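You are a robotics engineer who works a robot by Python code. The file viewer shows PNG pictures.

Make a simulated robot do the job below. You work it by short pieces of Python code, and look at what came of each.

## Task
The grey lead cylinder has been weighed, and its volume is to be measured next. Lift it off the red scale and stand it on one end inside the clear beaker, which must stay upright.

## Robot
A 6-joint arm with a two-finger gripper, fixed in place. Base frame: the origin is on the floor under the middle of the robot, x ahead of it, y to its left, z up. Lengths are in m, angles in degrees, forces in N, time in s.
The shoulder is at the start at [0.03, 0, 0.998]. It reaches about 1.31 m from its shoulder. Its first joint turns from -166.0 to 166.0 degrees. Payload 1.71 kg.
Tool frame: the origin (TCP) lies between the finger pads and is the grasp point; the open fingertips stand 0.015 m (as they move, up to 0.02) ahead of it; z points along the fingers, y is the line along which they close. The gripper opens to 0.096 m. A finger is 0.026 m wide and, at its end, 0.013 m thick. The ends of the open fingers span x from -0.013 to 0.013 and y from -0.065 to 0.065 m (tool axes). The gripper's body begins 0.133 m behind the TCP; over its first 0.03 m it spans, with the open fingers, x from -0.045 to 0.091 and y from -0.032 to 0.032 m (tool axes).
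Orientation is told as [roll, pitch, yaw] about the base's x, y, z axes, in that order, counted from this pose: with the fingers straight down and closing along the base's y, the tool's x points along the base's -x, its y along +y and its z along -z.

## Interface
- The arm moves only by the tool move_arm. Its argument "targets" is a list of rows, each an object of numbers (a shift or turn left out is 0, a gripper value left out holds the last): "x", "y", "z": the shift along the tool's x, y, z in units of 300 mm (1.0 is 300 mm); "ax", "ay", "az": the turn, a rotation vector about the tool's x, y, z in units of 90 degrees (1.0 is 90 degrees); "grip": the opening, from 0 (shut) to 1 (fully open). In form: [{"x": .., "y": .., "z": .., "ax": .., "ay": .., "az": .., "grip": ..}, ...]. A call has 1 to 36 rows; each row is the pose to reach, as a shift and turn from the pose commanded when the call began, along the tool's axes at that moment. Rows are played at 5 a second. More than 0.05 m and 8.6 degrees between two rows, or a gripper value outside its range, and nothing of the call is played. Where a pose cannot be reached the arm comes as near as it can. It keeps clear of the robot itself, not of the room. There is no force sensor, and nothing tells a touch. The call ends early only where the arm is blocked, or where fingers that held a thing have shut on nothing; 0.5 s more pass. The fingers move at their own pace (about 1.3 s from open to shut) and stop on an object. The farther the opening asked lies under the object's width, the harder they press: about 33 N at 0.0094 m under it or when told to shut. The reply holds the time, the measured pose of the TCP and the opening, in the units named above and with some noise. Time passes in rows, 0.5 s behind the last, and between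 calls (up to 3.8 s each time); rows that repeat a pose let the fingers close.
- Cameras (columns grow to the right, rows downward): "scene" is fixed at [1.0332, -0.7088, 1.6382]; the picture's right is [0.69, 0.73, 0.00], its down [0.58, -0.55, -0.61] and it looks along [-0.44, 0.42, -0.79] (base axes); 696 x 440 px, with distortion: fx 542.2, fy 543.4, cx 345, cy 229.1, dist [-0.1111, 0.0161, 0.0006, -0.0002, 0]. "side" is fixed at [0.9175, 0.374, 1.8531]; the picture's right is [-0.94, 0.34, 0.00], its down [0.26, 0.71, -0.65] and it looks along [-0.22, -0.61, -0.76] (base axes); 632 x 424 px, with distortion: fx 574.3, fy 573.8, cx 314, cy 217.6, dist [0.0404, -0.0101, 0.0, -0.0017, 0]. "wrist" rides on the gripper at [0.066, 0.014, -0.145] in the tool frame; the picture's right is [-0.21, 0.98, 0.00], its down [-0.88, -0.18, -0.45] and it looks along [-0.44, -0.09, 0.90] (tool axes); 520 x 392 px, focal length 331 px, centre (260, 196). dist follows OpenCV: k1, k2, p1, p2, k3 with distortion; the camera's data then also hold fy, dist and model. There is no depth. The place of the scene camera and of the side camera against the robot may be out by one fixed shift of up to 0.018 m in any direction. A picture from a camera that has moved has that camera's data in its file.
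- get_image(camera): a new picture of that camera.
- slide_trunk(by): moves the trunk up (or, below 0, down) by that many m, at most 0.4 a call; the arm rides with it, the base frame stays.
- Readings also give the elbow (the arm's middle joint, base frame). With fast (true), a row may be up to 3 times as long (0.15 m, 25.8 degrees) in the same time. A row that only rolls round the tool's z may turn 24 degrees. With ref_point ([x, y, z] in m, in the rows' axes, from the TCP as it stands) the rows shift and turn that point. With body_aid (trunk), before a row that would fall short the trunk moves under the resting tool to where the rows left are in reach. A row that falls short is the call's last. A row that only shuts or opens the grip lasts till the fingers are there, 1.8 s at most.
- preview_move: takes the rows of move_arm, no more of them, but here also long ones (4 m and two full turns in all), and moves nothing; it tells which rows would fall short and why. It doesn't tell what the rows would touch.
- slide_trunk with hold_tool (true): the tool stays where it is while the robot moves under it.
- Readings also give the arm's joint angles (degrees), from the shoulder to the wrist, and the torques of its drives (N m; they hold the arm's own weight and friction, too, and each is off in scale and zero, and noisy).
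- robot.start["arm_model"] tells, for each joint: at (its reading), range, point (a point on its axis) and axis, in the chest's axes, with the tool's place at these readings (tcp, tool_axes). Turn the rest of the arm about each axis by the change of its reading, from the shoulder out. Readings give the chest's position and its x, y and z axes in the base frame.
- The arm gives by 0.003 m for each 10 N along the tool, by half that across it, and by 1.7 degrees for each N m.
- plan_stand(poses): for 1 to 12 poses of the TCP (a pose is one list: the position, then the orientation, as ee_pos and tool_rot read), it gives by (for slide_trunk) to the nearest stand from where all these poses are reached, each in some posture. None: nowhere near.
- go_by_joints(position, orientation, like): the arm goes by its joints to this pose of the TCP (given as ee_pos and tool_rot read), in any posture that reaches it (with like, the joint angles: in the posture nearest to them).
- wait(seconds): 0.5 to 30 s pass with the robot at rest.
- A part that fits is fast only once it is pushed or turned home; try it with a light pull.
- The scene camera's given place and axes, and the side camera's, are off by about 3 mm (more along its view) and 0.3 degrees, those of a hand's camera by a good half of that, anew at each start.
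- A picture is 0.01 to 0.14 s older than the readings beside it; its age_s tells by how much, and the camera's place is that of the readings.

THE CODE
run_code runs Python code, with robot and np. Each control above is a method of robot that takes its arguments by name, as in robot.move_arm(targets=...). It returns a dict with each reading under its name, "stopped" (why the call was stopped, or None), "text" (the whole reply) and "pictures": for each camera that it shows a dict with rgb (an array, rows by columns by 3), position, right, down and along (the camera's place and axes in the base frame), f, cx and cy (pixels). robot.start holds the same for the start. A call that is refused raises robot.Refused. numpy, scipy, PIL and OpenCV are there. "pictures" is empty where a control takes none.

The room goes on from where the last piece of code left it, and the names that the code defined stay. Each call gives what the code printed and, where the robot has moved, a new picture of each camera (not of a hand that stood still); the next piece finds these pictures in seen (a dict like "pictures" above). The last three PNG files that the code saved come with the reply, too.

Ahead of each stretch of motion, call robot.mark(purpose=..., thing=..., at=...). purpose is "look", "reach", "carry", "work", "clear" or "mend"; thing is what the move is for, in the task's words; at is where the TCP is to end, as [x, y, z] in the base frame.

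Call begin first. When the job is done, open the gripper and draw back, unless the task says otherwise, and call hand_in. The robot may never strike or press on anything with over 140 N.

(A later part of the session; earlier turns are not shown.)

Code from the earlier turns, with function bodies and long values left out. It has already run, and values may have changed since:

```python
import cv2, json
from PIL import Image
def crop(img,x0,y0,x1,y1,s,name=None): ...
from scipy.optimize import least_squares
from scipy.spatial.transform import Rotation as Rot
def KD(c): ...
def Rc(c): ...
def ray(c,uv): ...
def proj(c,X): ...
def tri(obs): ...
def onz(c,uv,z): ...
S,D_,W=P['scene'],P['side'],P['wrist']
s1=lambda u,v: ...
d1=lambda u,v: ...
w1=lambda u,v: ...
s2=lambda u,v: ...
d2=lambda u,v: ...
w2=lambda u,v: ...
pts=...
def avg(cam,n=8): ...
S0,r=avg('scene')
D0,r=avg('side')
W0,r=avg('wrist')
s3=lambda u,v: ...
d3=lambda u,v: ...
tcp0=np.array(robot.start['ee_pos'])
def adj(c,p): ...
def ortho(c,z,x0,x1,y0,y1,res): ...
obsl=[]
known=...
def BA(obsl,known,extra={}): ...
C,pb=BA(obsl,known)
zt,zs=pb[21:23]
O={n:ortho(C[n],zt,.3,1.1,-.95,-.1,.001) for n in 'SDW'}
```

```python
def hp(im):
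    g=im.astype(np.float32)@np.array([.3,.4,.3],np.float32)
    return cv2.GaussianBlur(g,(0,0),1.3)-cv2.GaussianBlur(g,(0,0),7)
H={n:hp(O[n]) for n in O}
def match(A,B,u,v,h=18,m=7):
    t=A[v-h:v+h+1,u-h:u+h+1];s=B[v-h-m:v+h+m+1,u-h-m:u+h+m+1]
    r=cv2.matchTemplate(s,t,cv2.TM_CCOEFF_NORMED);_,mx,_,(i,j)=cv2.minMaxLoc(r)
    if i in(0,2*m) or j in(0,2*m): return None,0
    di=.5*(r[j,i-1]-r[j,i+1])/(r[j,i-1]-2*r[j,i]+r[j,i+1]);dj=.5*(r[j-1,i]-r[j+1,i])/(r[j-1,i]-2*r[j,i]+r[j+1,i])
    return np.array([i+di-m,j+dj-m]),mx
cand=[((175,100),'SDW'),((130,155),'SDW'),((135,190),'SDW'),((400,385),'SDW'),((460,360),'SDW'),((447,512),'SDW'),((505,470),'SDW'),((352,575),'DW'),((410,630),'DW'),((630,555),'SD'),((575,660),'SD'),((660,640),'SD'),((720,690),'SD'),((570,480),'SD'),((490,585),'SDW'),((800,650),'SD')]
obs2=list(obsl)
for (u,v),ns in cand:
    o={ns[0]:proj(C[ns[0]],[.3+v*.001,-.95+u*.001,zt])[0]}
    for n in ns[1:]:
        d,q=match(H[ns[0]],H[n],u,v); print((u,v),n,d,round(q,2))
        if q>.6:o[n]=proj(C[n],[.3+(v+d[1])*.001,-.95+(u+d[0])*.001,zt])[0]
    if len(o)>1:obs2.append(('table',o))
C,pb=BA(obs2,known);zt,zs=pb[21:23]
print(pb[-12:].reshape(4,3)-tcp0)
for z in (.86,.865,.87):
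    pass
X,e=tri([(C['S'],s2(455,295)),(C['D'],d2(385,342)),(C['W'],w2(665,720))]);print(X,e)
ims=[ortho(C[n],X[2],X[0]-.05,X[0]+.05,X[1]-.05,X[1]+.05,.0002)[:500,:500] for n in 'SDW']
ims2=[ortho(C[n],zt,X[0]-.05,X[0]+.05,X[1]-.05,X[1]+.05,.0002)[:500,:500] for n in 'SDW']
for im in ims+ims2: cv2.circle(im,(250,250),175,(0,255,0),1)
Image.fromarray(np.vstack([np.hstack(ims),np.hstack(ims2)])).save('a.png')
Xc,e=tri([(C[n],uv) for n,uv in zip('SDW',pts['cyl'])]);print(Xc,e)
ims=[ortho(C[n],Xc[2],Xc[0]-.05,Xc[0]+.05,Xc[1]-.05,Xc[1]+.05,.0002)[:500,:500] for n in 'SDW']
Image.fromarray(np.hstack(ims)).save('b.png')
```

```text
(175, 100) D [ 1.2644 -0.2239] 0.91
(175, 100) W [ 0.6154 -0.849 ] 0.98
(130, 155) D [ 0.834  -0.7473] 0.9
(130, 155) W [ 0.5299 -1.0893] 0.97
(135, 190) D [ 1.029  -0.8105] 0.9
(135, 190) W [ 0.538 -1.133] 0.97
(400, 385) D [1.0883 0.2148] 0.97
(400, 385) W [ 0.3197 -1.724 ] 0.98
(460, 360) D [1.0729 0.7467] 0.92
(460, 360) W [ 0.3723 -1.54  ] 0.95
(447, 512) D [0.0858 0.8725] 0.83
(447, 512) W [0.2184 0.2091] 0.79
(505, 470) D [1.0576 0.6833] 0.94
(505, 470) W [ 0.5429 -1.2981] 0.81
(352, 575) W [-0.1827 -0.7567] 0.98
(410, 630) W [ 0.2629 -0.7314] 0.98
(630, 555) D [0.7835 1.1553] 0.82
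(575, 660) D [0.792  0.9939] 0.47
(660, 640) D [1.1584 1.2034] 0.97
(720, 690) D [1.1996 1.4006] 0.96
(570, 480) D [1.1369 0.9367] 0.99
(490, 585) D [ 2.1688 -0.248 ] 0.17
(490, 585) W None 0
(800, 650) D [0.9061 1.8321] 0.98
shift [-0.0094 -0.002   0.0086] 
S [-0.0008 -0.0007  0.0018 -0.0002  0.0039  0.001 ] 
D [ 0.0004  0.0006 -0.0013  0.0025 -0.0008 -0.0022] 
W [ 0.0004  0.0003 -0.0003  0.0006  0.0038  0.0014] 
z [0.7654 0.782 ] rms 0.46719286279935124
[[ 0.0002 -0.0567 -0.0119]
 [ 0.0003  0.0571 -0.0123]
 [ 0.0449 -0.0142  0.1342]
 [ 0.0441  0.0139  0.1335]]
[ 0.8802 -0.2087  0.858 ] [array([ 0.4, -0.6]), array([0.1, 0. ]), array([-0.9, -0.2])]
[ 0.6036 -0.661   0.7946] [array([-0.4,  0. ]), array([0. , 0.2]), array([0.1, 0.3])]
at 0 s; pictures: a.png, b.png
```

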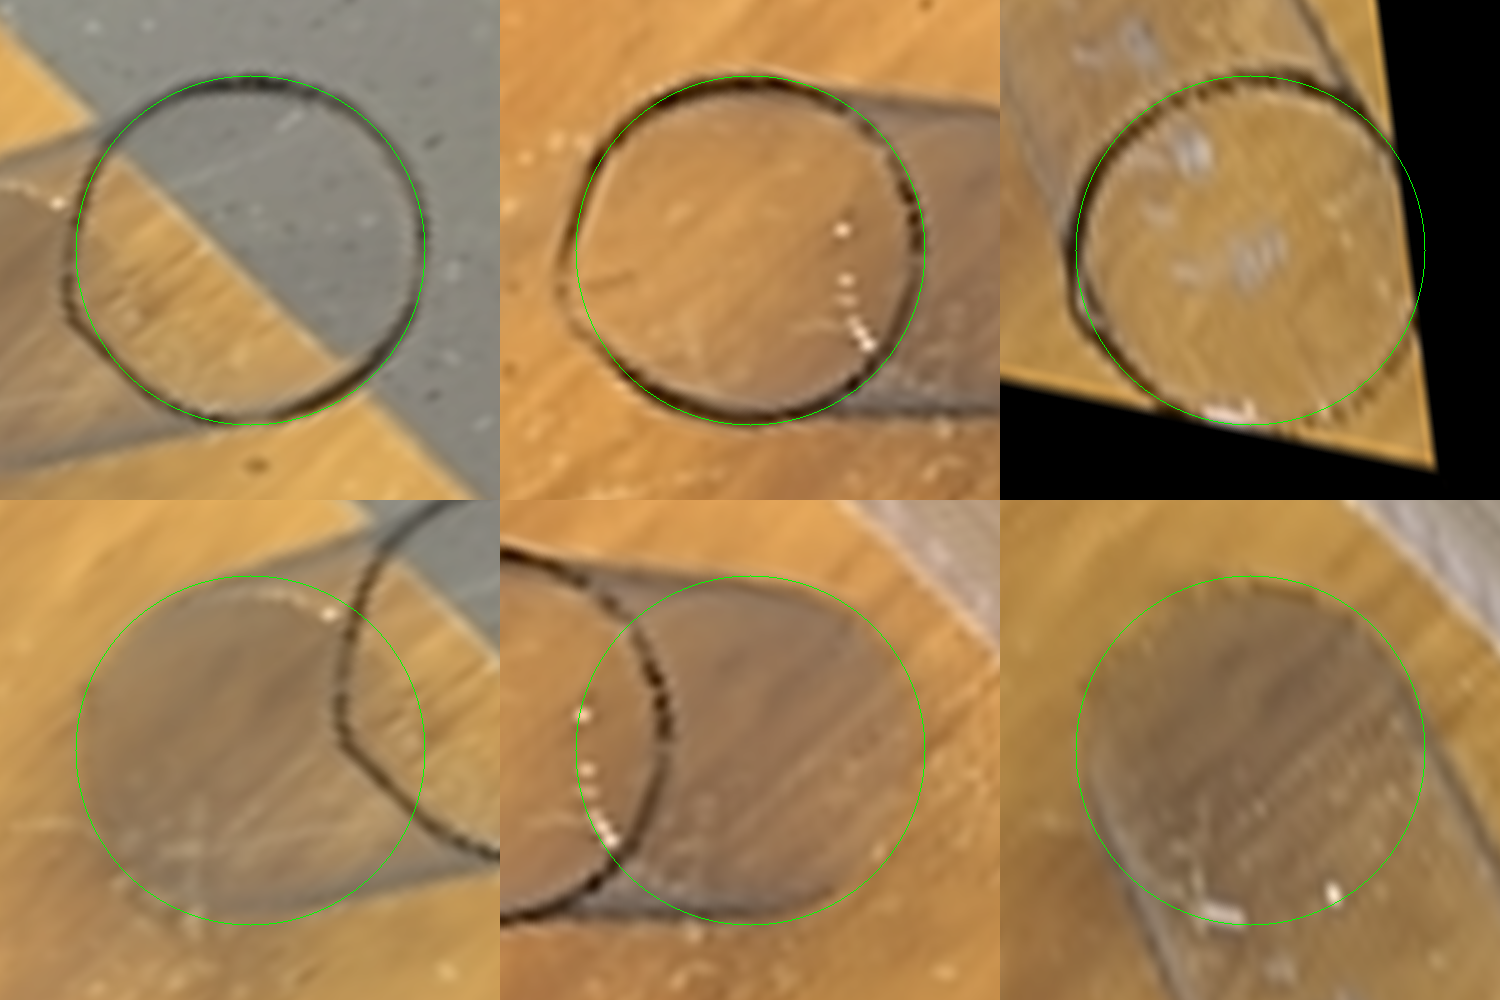

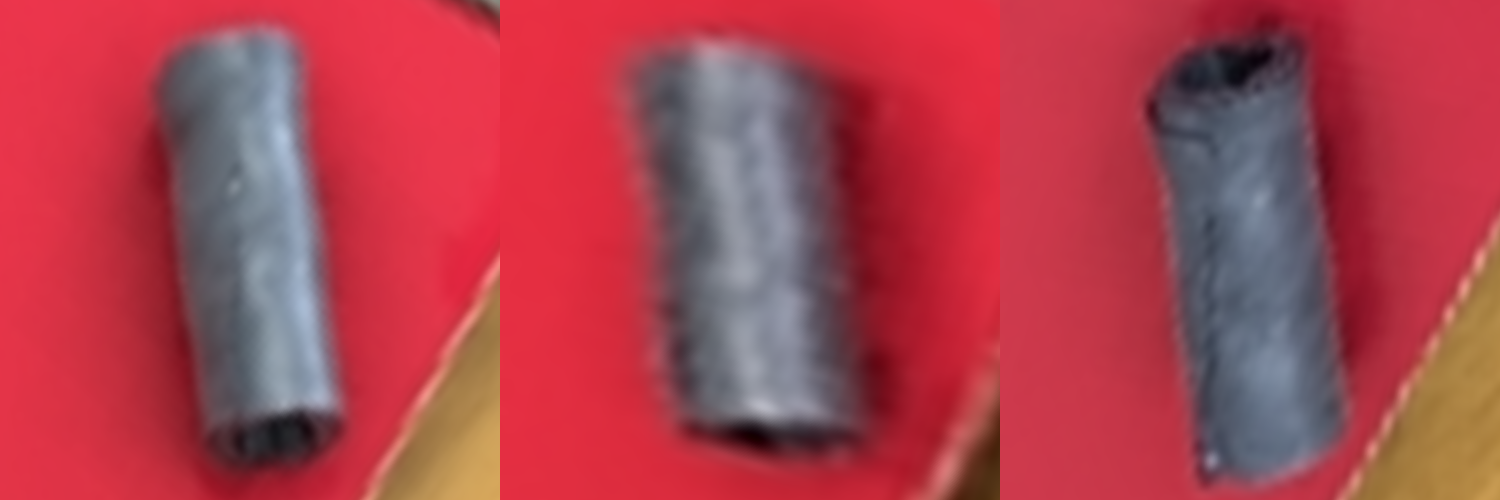

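```python
def enh(im,g=1.8):
    return np.clip((im.astype(float)-60)*g+40,0,255).astype(np.uint8)
a=crop(enh(W0['rgb']),100,170,190,290,8);b=crop(enh(W0['rgb']),340,125,430,245,8)
Image.fromarray(np.hstack([a,b])).save('a.png')
a=crop(enh(S0['rgb'],1.6),90,110,125,165,16);b=crop(enh(S0['rgb'],1.6),145,75,185,130,16)
Image.fromarray(np.hstack([a,b])).save('b.png')
crop(enh(D0['rgb'],1.3),393,55,443,118,15,'c.png');
```

```text
at 0 s; pictures: a.png, b.png, c.png
```

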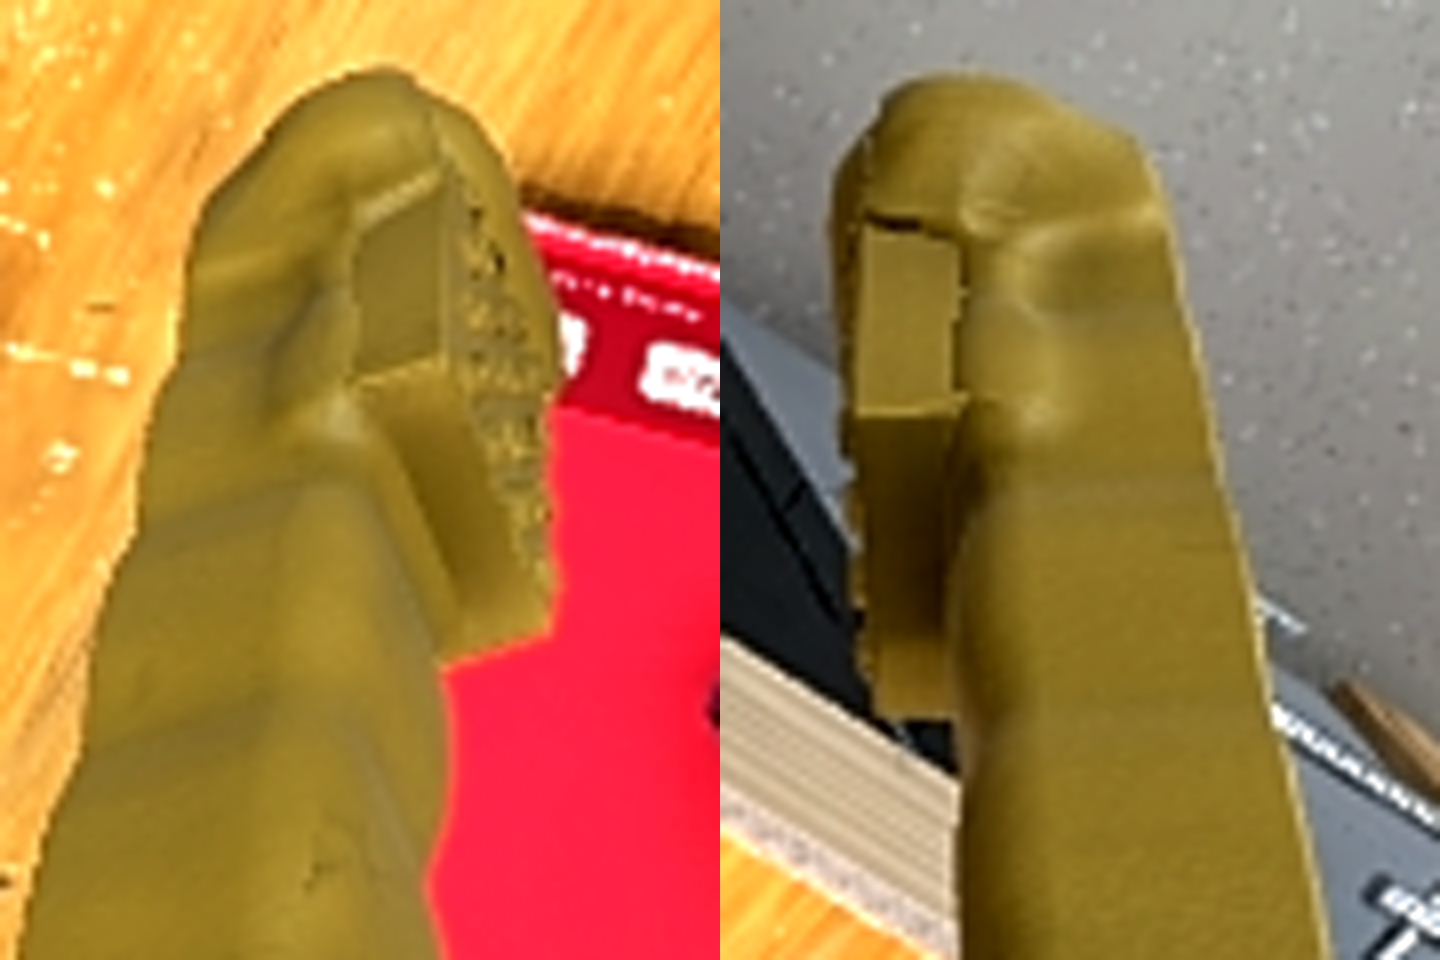

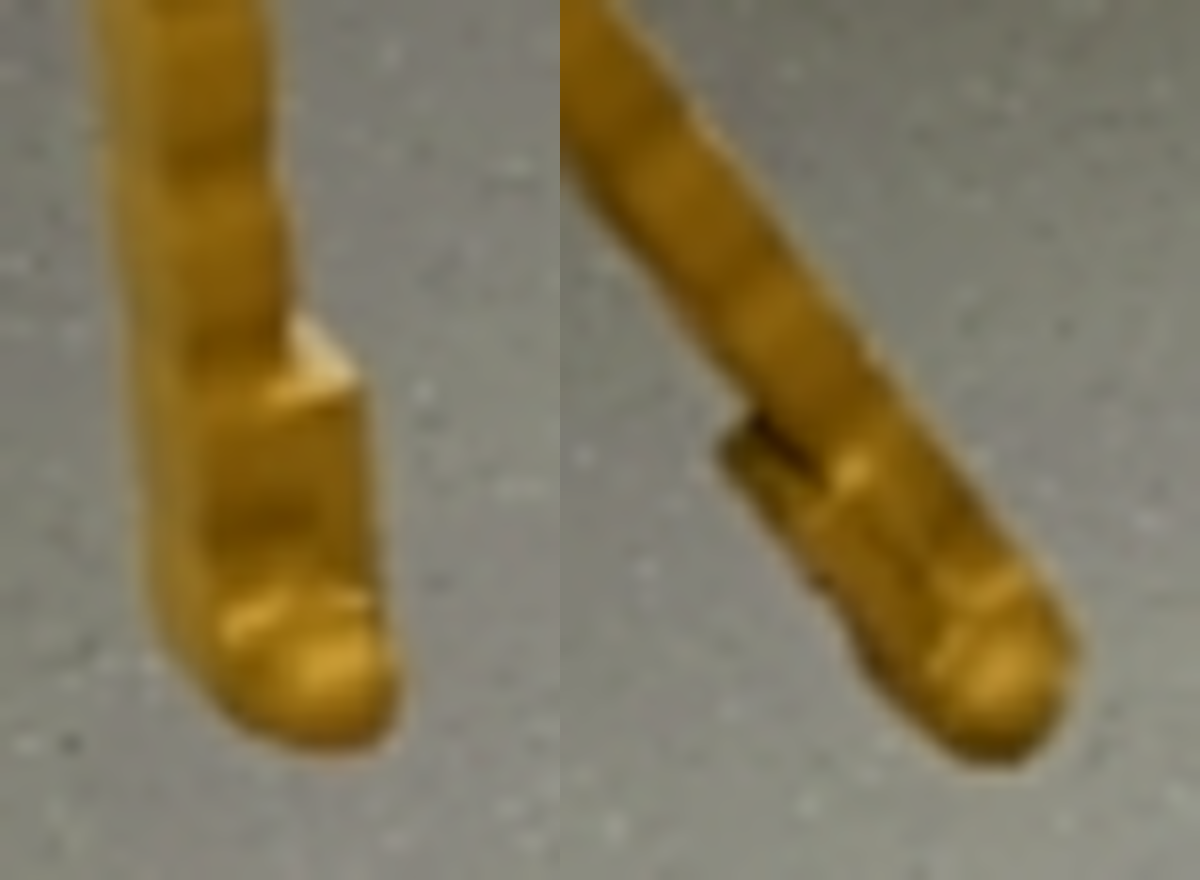

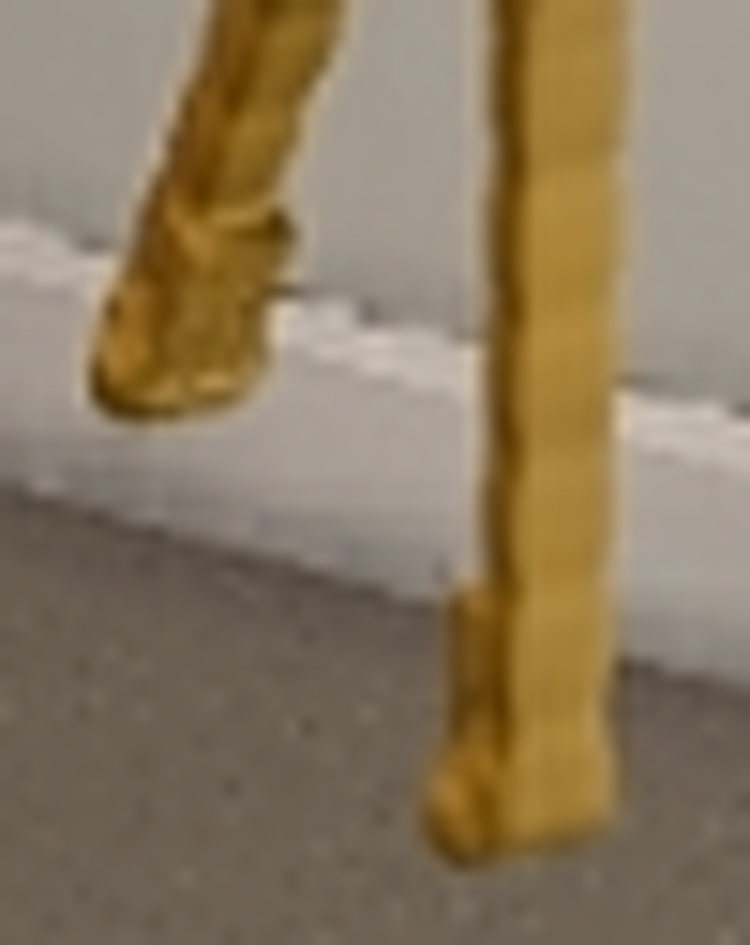

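```python
R00=np.diag([-1.,1,-1])
def Rtool(rpy): return Rot.from_euler('xyz',rpy,degrees=True).as_matrix()@R00
def rpy_of(R): return Rot.from_matrix(R@R00.T).as_euler('xyz',degrees=True)
Rs=Rtool(robot.start['tool_rot'])
WT=dict(W0);WT['position']=Rs.T@(W0['position']-tcp0)
for k in('right','down','along'):WT[k]=Rs.T@W0[k]
print({k:WT[k] for k in('position','right','down','along')})
WM=dict(WT)
for k in('position','right','down','along'):WM[k]=WT[k]*[1,-1,1]
L=lambda u,v:np.array([100+u/8,170+v/8]);Rr=lambda u,v:np.array([340+(u-720)/8,125+v/8])
for k,(a,b) in {'pad rear x+ in':((445,358),(857,415)),'pad rear x- in':((553,632),(876,717)),'pad rear x+ out':((355,388),(952,412)),'pad front x+ in':((440,190),(866,228)),'tip':((400,72),(925,76)),
 'back tip':((205,205),(1140,140)),'b1':((190,270),(1162,210)),'b2':((138,535),(1226,485)),'b3':((85,765),(1275,715))}.items():
    print(k,*tri([(WM,L(*a)),(WT,Rr(*b))]))
print(robot.start['arm_model'])
help(robot.preview_move);help(robot.move_arm)
```

```text
{'position': array([ 0.0656,  0.0143, -0.1447]), 'right': array([-0.2043,  0.9789, -0.0006]), 'down': array([-0.8774, -0.1834, -0.4432]), 'along': array([-0.4341, -0.09  ,  0.8964])}
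pad rear x+ in [ 0.0091  0.0408 -0.0271] [array([0., 0.]), array([0. , 0.1])]
pad rear x- in [-0.0071  0.0401 -0.0287] [array([-0. , -0.3]), array([0.1, 0.3])]
pad rear x+ out [ 0.0095  0.0446 -0.0297] [array([0. , 0.1]), array([0., 0.])]
pad front x+ in [ 0.0103  0.0467 -0.0071] [array([-0.1, -0.4]), array([0.1, 0.5])]
tip [0.0101 0.0563 0.0155] [array([-0.2, -0.8]), array([0.1, 0.9])]
back tip [ 0.0099  0.0634 -0.0014] [array([-0.1, -0.5]), array([0.1, 0.6])]
b1 [ 0.0088  0.0619 -0.0087] [array([-0. , -0.1]), array([0. , 0.2])]
b2 [ 0.0066  0.0549 -0.0358] [array([0.1, 0.6]), array([-0.1, -0.5])]
b3 [ 0.0065  0.0495 -0.0548] [array([0.1, 0.5]), array([-0.1, -0.5])]
{'at': [60.5, 6.76, 0.0, 109.3, 0.69, 89.53, -60.5], 'range': [[-164.0, 164.0], [-52.0, 84.0], [0.0, 0.0], [28.0, 167.0], [-164.0, 164.0], [-115.0, 115.0], [-172.0, 172.0]], 'point': [[0.0172, 0.0, -0.1773], [0.0145, 0.0, 0.0006], [0.0208, -0.0153, 0.1495], [0.0357, -0.0511, 0.4968], [0.2522, -0.4296, 0.3478], [0.3014, -0.5166, 0.3486], [0.3034, -0.5167, 0.2836]], 'axis': [[0.0156, 0.0, -0.9999], [0.0, 0.0, 0.0], [0.0, 0.0, 0.0], [0.0, 0.0, 0.0], [0.4924, -0.8703, 0.0077], [0.87, 0.4924, 0.0256], [0.0301, -0.0013, -0.9996]], 'slides': [False, False, False, False, False, False, False], 'tcp': [0.309, -0.5169, 0.0967], 'tool_axes': [[-0.9995, 0.0, -0.0301], [0.0, 1.0, -0.0013], [0.0301, -0.0013, -0.9996]]}
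Help on function call in module __main__:

call(**given)

Help on function call in module __main__:

call(**given)
at 0 s; pictures: none, as the robot has not moved
```

```python
AM=robot.start['arm_model'];q0=np.array(AM['at']);AP=np.array(AM['point']);AX=np.array(AM['axis'],float)
h=np.cross(AX[0],AP[5]-AP[1]);h/=np.linalg.norm(h)
if h@AX[5]<0:h=-h
AX[1]=h;AX[3]=h
cp=np.array(robot.start['chest position']);cR=np.array(robot.start['chest axes']).T
print(cp+cR@AM['tcp'],cp+cR.T@AM['tcp'],tcp0)
def FK(q,allp=False):
    R=np.eye(3);t=np.zeros(3);ps=[]
    for i in range(7):
        ps.append(cp+cR@(R@AP[i]+t))
        if i==2:continue
        Ri=Rot.from_rotvec(AX[i]/np.linalg.norm(AX[i])*np.radians(q[i]-q0[i])).as_matrix()
        t=t+R@(AP[i]-Ri@AP[i]);R=R@Ri
    p=cp+cR@(R@AM['tcp']+t);Rt=cR@R@np.array(AM['tool_axes']).T
    return (p,Rt,ps) if allp else (p,Rt)
print(FK(q0))
def IK(p,R,qi):
    def f(q):
        a,b=FK(q);return np.r_[a-p,.3*Rot.from_matrix(b@R.T).as_rotvec(),q[2]*.01]
    return least_squares(f,qi).x
def Raim(yaw,tilt):
    y,t=np.radians([yaw,tilt]);z=np.array([np.cos(y)*np.cos(t),np.sin(y)*np.cos(t),-np.sin(t)]);x=np.array([np.cos(y)*np.sin(t),np.sin(y)*np.sin(t),np.cos(t)])
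    return np.c_[x,np.cross(z,x),z]
pg=np.array([.582,-.6637,.798]);Rg=Raim(7,12)
for qi in ([66,40,0,109,-80,70,100],[66,40,0,109,80,70,100],[66,40,0,109,-80,70,-160],[66,40,0,109,80,-70,0]):
    print(IK(pg,Rg,np.array(qi,float)))
for yaw in (-100,-60,-13,30,77,120): print(yaw,IK(np.array([.88,-.209,.83]),Raim(yaw,102),np.array([13,40,0,90,0,90,100.])))
print(robot.plan_stand(poses=[list(pg)+list(rpy_of(Rg)),[.88,-.209,.83]+list(rpy_of(Raim(0,102)))]))
```

```text
[ 0.3262 -0.5177  1.0895] [ 0.323  -0.5179  1.0991] [ 0.3435 -0.517   1.0846]
(array([ 0.3262, -0.5177,  1.0895]), array([[-0.9999, -0.0002,  0.0145],
       [-0.0002,  1.    , -0.0013],
       [-0.0145, -0.0013, -1.    ]]))
[66.0976 55.0828 -0.     96.2782 89.6847 69.3659 56.5478]
[66.0976 55.0828  0.     96.2783 89.6847 69.3659 56.5478]
[  66.1041   55.0892    0.       96.2675  -90.328   -69.3652 -123.4397]
[66.0976 55.0828  0.     96.2782 89.6847 69.3659 56.5478]
-100 [ 17.1801  49.6717  -0.      76.5854  12.0421  81.5136 260.8728]
-60 [ 16.1511  53.4153  -0.      69.946    8.289   91.4008 223.4353]
-13 [ 13.731   55.3312   0.      66.5172  -0.1469  96.2146 179.2836]
30 [ 11.5027  53.5963  -0.      69.6226  -7.9179  91.874  138.8793]
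77 [ 10.3498  49.2019  -0.      77.4121 -12.1622  80.2362  94.8185]
120 [11.1976 45.3074 -0.     84.2124 -9.6545 68.8536 51.7018]
{'stopped': None, 'text': 'by: 0.0', 'by': 0.0, 'pictures': {}}
at 0 s; pictures: scene, wrist, side
```

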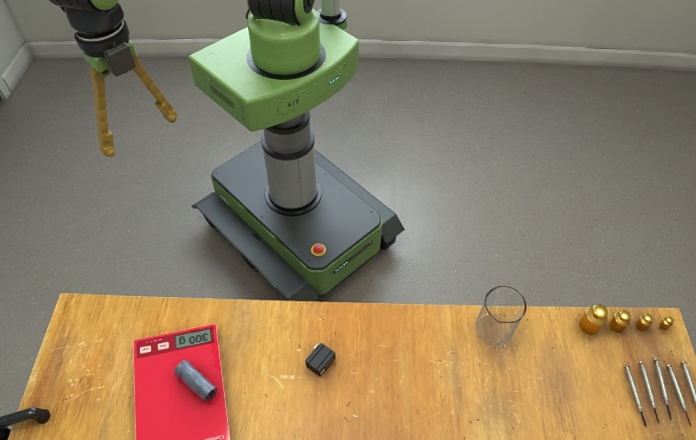

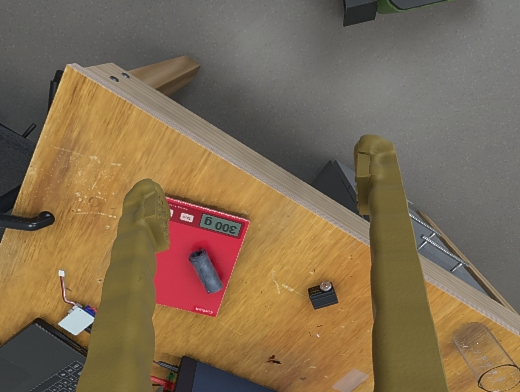

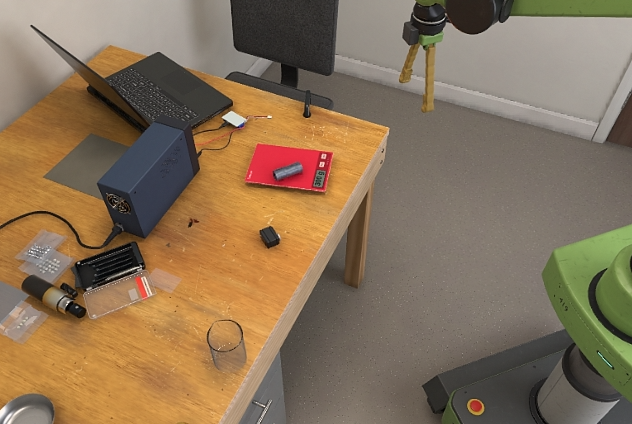

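```python
a,b=FK(q0);dR=Rs@b.T;cR=dR@cR;cp=tcp0-cR@AM['tcp']
cmd={'p':tcp0.copy(),'R':Rs.copy()}
def rows_of(poses,p0=None,R0=None):
    p0=cmd['p'] if p0 is None else p0;R0=cmd['R'] if R0 is None else R0
    rows=[];lp,lR=p0,R0;ms=ma=0
    for p,R,g in poses:
        d=R0.T@(p-p0)/.3;w=Rot.from_matrix(R0.T@R).as_rotvec(degrees=True)/90
        r=dict(zip(('x','y','z','ax','ay','az'),map(float,np.r_[d,w])))
        if g is not None:r['grip']=float(g)
        rows.append(r);ms=max(ms,np.linalg.norm(p-lp));ma=max(ma,np.degrees(Rot.from_matrix(lR.T@R).magnitude()));lp,lR=p,R
    print('rows',len(rows),'max step',round(ms,4),round(ma,2))
    return rows
def slerp(Ra,Rb,s): return Ra@Rot.from_rotvec(s*Rot.from_matrix(Ra.T@Rb).as_rotvec()).as_matrix()
def prof(n,a=.2,b=.25):
    t=(np.arange(n)+.5)/n;v=np.minimum(1,np.minimum(t/a,(1-t)/b));return np.cumsum(v)/v.sum()
def go(poses,**kw):
    r=robot.move_arm(targets=rows_of(poses),**kw);cmd['p'],cmd['R']=poses[-1][0].copy(),poses[-1][1].copy()
    print(r['text'],'\nstopped:',r['stopped'],'\nerr',np.array(r['ee_pos'])-cmd['p'],Rot.from_matrix(Rtool(r['tool_rot'])@cmd['R'].T).as_rotvec(degrees=True));return r
ax7=np.array([np.cos(np.radians(7)),np.sin(np.radians(7)),0])
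ppre=pg-.045*ax7+[0,0,.04]
print(Rot.from_matrix(Rs.T@Rg).as_rotvec(degrees=True))
poses=[];q=q0.copy()
for s in prof(28,.15,.2):
    p=tcp0+(ppre-tcp0)*s;R=slerp(Rs,Rg,s);q=IK(p,R,q);poses.append((p,R,1-.4*s));print(q.round(0),p.round(3),FK(q,True)[2][5].round(3))
print(robot.preview_move(targets=rows_of(poses))['text'])
```

```text
[-109.7665    6.9276  135.5353]
[ 61.   7.   0. 109.   1.  90. -60.] [ 0.344 -0.518  1.083] [ 0.345 -0.52   1.335]
[ 61.   8.  -0. 108.   2.  91. -58.] [ 0.347 -0.52   1.08 ] [ 0.348 -0.53   1.331]
[ 61.  11.  -0. 106.   3.  93. -55.] [ 0.352 -0.524  1.073] [ 0.353 -0.546  1.324]
[ 62.  13.  -0. 104.   5.  96. -50.] [ 0.359 -0.53   1.064] [ 0.358 -0.569  1.313]
[ 62.  17.   0. 102.   8.  99. -45.] [ 0.368 -0.536  1.054] [ 0.363 -0.595  1.299]
[ 63.  20.  -0.  99.  11. 102. -39.] [ 0.376 -0.543  1.043] [ 0.365 -0.621  1.282]
[ 64.  23.   0.  97.  15. 104. -34.] [ 0.385 -0.549  1.032] [ 0.366 -0.646  1.264]
[ 65.  26.   0.  95.  19. 106. -28.] [ 0.393 -0.556  1.022] [ 0.364 -0.669  1.245]
[ 66.  29.   0.  93.  22. 108. -22.] [ 0.401 -0.562  1.011] [ 0.362 -0.69   1.225]
[ 67.  31.   0.  92.  27. 109. -16.] [ 0.41  -0.569  1.   ] [ 0.357 -0.709  1.203]
[ 67.  34.   0.  90.  31. 110. -10.] [ 0.418 -0.576  0.99 ] [ 0.352 -0.726  1.181]
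[ 68.  36.  -0.  89.  35. 110.  -4.] [ 0.427 -0.582  0.979] [ 0.345 -0.74   1.157]
[ 69.  38.  -0.  89.  40. 109.   2.] [ 0.435 -0.589  0.968] [ 0.338 -0.752  1.134]
[ 70.  40.   0.  88.  44. 109.   8.] [ 0.443 -0.595  0.958] [ 0.33  -0.761  1.11 ]
[ 70.  42.  -0.  88.  48. 107.  14.] [ 0.452 -0.602  0.947] [ 0.322 -0.767  1.086]
[ 71.  43.   0.  89.  52. 105.  19.] [ 0.46  -0.609  0.936] [ 0.315 -0.771  1.063]
[ 71.  45.  -0.  89.  56. 103.  24.] [ 0.468 -0.615  0.926] [ 0.307 -0.772  1.039]
[ 72.  46.   0.  90.  60. 101.  29.] [ 0.477 -0.622  0.915] [ 0.3   -0.77   1.017]
[72. 47.  0. 91. 64. 98. 34.] [ 0.485 -0.628  0.904] [ 0.295 -0.766  0.995]
[72. 48.  0. 92. 68. 95. 38.] [ 0.494 -0.635  0.894] [ 0.29  -0.759  0.975]
[72. 48.  0. 93. 72. 91. 42.] [ 0.502 -0.641  0.883] [ 0.287 -0.751  0.955]
[72. 49.  0. 95. 75. 87. 46.] [ 0.51  -0.648  0.872] [ 0.285 -0.741  0.937]
[72. 49. -0. 96. 79. 83. 50.] [ 0.519 -0.654  0.862] [ 0.285 -0.729  0.921]
[71. 50.  0. 98. 82. 80. 53.] [ 0.525 -0.66   0.853] [ 0.287 -0.719  0.909]
[71. 50.  0. 99. 84. 77. 55.] [ 0.531 -0.664  0.847] [ 0.289 -0.71   0.901]
[71. 50. -0. 99. 86. 75. 56.] [ 0.534 -0.667  0.842] [ 0.291 -0.704  0.895]
[ 71.  50.   0. 100.  87.  74.  57.] [ 0.537 -0.669  0.839] [ 0.292 -0.7    0.891]
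[ 70.  50.  -0. 100.  87.  74.  58.] [ 0.537 -0.669  0.838] [ 0.293 -0.699  0.89 ]
rows 28 max step 0.0151 7.55
would fall short: row 13 (row 13: joint 5 at its end (1 is at the shoulder); short by 0.014 m and 8.0 degrees; another posture of the arm reaches the last pose; with body_aid the robot looks for a place from which the rows are in reach)
at 0 s; pictures: scene, wrist, side
```

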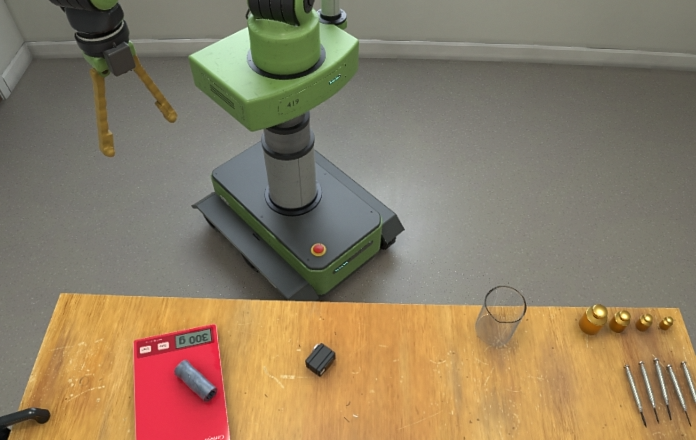

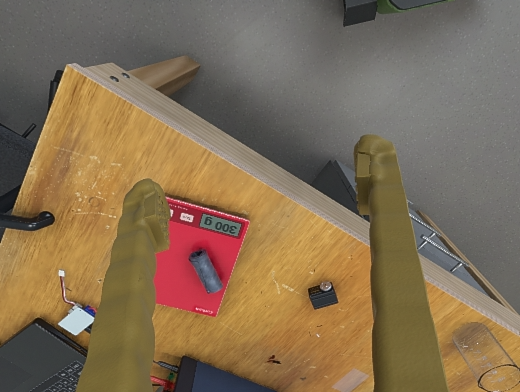

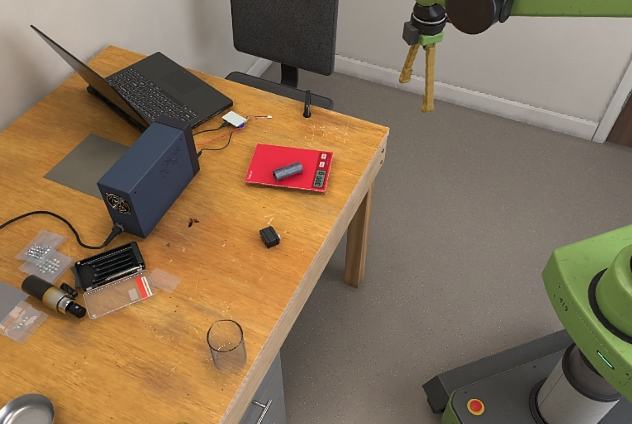

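```python
qpre=IK(ppre,Rg,q)
poses=[];q=q0.copy()
for s in prof(28,.15,.2):
    pj,R=FK(q0+(qpre-q0)*s);R=Rot.from_matrix(R).as_matrix();p=tcp0+(ppre-tcp0)*s
    if s>.9999:R=Rg
    q=IK(p,R,q);poses.append((p,R,1-.4*s));print(q.round(0),p.round(3),FK(q,True)[2][5].round(3))
print(robot.preview_move(targets=rows_of(poses))['text'])
print(robot.preview_move(targets=rows_of(poses+[(pg,Rg,.6),(pg+[0,0,.05],Rg,.6),(np.array([.73,-.43,.93]),Raim(12,57),.6),(np.array([.88,-.209,.95]),Raim(17,102),.6),(np.array([.88,-.209,.83]),Raim(17,102),.6)]))['text'])
```

```text
[ 61.   7.   0. 109.   1.  90. -60.] [ 0.344 -0.518  1.083] [ 0.343 -0.519  1.335]
[ 61.   8.  -0. 109.   2.  89. -58.] [ 0.347 -0.52   1.08 ] [ 0.341 -0.525  1.331]
[ 62.   9.  -0. 108.   5.  89. -56.] [ 0.352 -0.524  1.073] [ 0.339 -0.535  1.325]
[ 63.  10.  -0. 108.   8.  89. -52.] [ 0.359 -0.53   1.064] [ 0.335 -0.55   1.314]
[ 64.  12.   0. 107.  12.  89. -47.] [ 0.368 -0.536  1.054] [ 0.33  -0.566  1.301]
[ 65.  14.  -0. 106.  15.  89. -43.] [ 0.376 -0.543  1.043] [ 0.326 -0.583  1.287]
[ 66.  16.   0. 105.  19.  89. -38.] [ 0.385 -0.549  1.032] [ 0.321 -0.598  1.271]
[ 67.  18.   0. 105.  23.  89. -33.] [ 0.393 -0.556  1.022] [ 0.316 -0.613  1.255]
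[ 67.  20.   0. 104.  26.  88. -28.] [ 0.401 -0.562  1.011] [ 0.311 -0.627  1.237]
[ 68.  22.  -0. 103.  30.  88. -23.] [ 0.41  -0.569  1.   ] [ 0.307 -0.64   1.219]
[ 69.  24.   0. 103.  33.  88. -17.] [ 0.418 -0.576  0.99 ] [ 0.302 -0.653  1.2  ]
[ 69.  26.  -0. 102.  37.  87. -12.] [ 0.427 -0.582  0.979] [ 0.298 -0.664  1.18 ]
[ 70.  28.  -0. 102.  41.  87.  -7.] [ 0.435 -0.589  0.968] [ 0.294 -0.674  1.159]
[ 70.  30.   0. 101.  44.  86.  -1.] [ 0.443 -0.595  0.958] [ 0.291 -0.683  1.138]
[ 71.  32.  -0. 101.  48.  85.   4.] [ 0.452 -0.602  0.947] [ 0.288 -0.69   1.117]
[ 71.  34.  -0. 101.  51.  85.   9.] [ 0.46  -0.609  0.936] [ 0.285 -0.697  1.095]
[ 71.  36.  -0. 101.  55.  84.  15.] [ 0.468 -0.615  0.926] [ 0.283 -0.702  1.072]
[ 72.  38.  -0. 100.  59.  83.  20.] [ 0.477 -0.622  0.915] [ 0.281 -0.706  1.05 ]
[ 72.  39.   0. 100.  63.  82.  25.] [ 0.485 -0.628  0.904] [ 0.28  -0.709  1.027]
[ 72.  41.  -0. 100.  66.  80.  31.] [ 0.494 -0.635  0.894] [ 0.28  -0.71   1.005]
[ 72.  43.  -0. 100.  70.  79.  36.] [ 0.502 -0.641  0.883] [ 0.281 -0.71   0.982]
[ 72.  45.  -0. 100.  74.  78.  41.] [ 0.51  -0.648  0.872] [ 0.282 -0.709  0.96 ]
[ 71.  46.  -0. 100.  78.  77.  46.] [ 0.519 -0.654  0.862] [ 0.284 -0.707  0.938]
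[ 71.  48.   0. 100.  81.  76.  50.] [ 0.525 -0.66   0.853] [ 0.287 -0.705  0.921]
[ 71.  49.   0. 100.  84.  75.  54.] [ 0.531 -0.664  0.847] [ 0.289 -0.703  0.907]
[ 71.  49.  -0. 100.  86.  74.  56.] [ 0.534 -0.667  0.842] [ 0.291 -0.701  0.898]
[ 70.  50.  -0. 100.  87.  74.  57.] [ 0.537 -0.669  0.839] [ 0.292 -0.7    0.892]
[ 70.  50.  -0. 100.  87.  74.  58.] [ 0.537 -0.669  0.838] [ 0.293 -0.699  0.89 ]
rows 28 max step 0.0151 8.32
every row is in reach
rows 33 max step 0.2885 45.26
every row is in reach
at 0 s; pictures: scene, wrist, side
```

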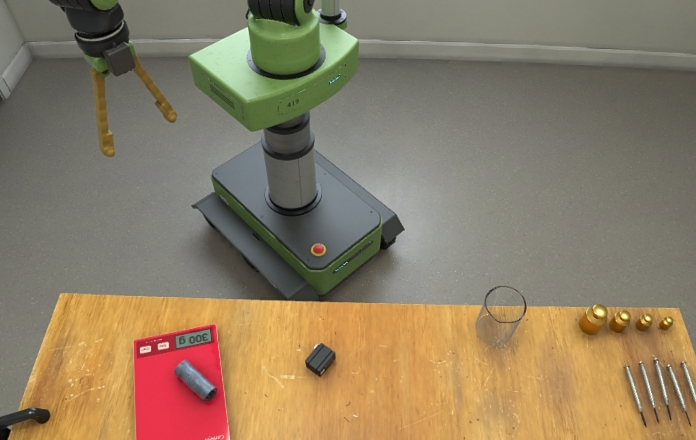

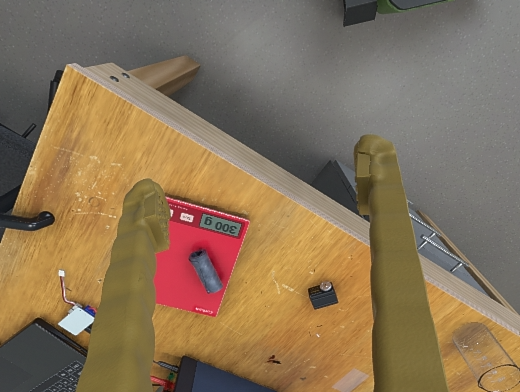

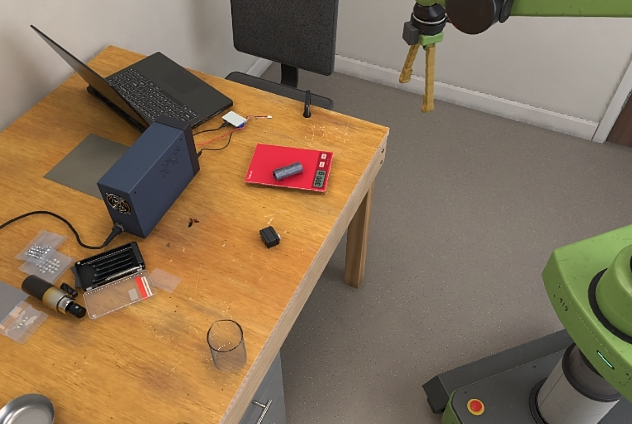

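```python
ps=FK(q0,True)[2]
for n in 'SD':print(n,proj(C[n],np.array(ps[3:])), np.linalg.norm(ps[5]-C[n]['position']))
for t in(-.1,-.05,0,.05,.1):print(t,proj(C['D'],ps[5]+t*AX[5]),proj(C['S'],ps[5]+t*AX[5]))
crop(D0['rgb'],390,0,632,70,6,'a.png');
```

```text
S [[ 247.3717 -254.9701]
 [ 125.7402  -58.1657]
 [  81.6403  -22.0167]
 [  98.5584   24.3519]] 0.7726243135505834
D [[826.348   -8.0428]
 [483.8487  -3.0138]
 [435.8202 -20.5605]
 [430.2245  12.1994]] 1.176490622361859
-0.1 [[463.8887 -38.9752]] [[ 19.8547 -27.0601]]
-0.05 [[450.1718 -29.972 ]] [[ 49.8939 -24.6956]]
0 [[435.8202 -20.5605]] [[ 81.6403 -22.0167]]
0.05 [[420.787  -10.7116]] [[115.1651 -18.9861]]
0.1 [[405.0201  -0.3931]] [[150.5264 -15.5661]]
at 0 s; pictures: a.png
```

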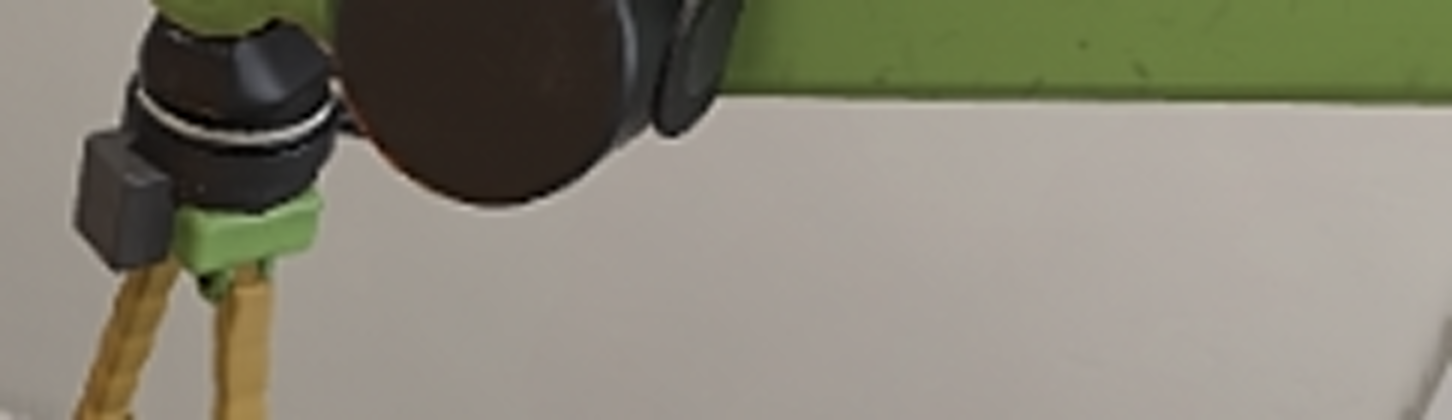

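```python
robot.mark(purpose='reach',thing='grey lead cylinder',at=[float(v) for v in pg])
r1=go(poses)
```

```text
rows 28 max step 0.0151 8.32
time: 6.6
ee_pos: [0.537, -0.6706, 0.8379]
tool_rot: [0.3, 77.9, -172.7]
gripper_width: 0.057
joint angles: [70.5, 54.1, 0.0, 149.0, 78.5, 77.6, 92.3]
joint torques: [1.45, -46.74, 0.07, -9.99, 1.8, 0.26, -0.05]
elbow: [0.1666, -0.3812, 1.291]
joints allow a turn about the tool's z of: [80.0, -260.0]
trunk travel left (down, up): [-0.165, 0.225]
chest position: [0.0156, -0.0009, 0.9976]
chest axes: [[0.9999, 0.0, -0.0156], [0.0, 1.0, 0.0001], [0.0156, -0.0001, 0.9999]] 
stopped: None 
err [-0.0003 -0.0014 -0.0001] [-0.0746  0.0914  0.0066]
at 7 s; pictures: scene, wrist, side
```

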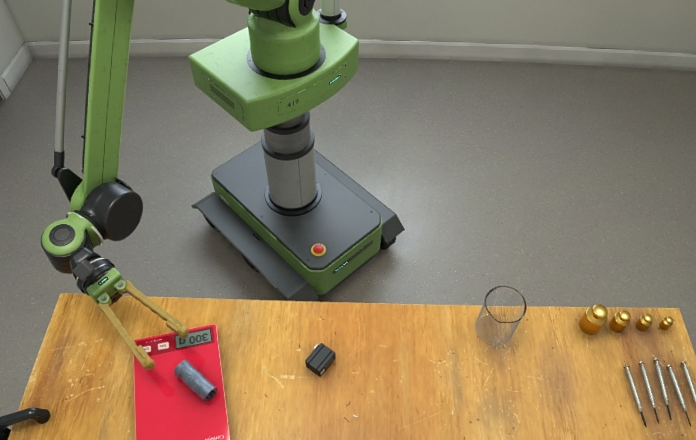

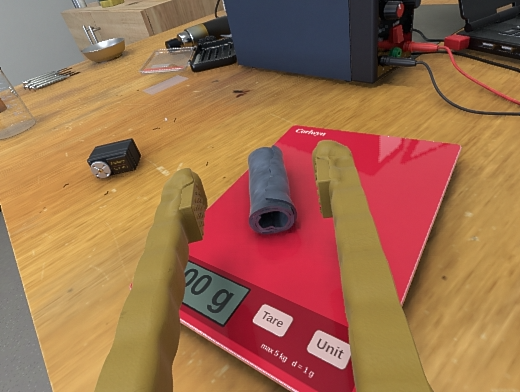

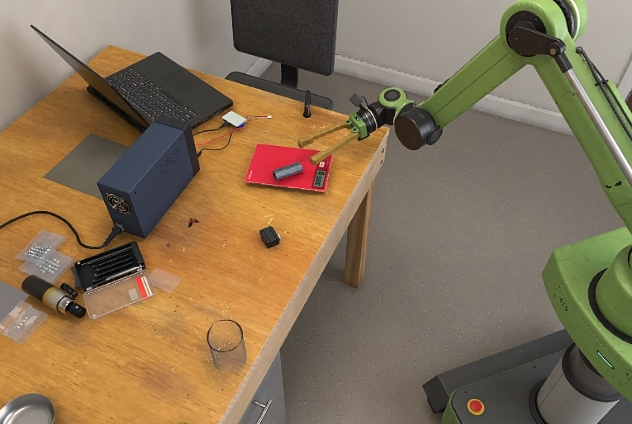

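```python
S1,_=avg('scene');D1,_=avg('side');W1,_=avg('wrist')
print({a:b for a,b in W1.items() if a!='rgb'})
crop(W1['rgb'],160,110,480,392,4,'a.png');
crop(S1['rgb'],20,150,250,420,4,'b.png');
crop(D1['rgb'],240,60,460,210,6,'c.png');
```

```text
{'position': array([ 0.411 , -0.698 ,  0.9323]), 'right': array([ 0.0755, -0.9768, -0.2002]), 'down': array([-0.6369,  0.1073, -0.7635]), 'along': array([ 0.7673,  0.1852, -0.614 ]), 'f': 331.3, 'cx': 260.0, 'cy': 196.0, 'age_s': 0.024}
at 7 s; pictures: a.png, b.png, c.png
```

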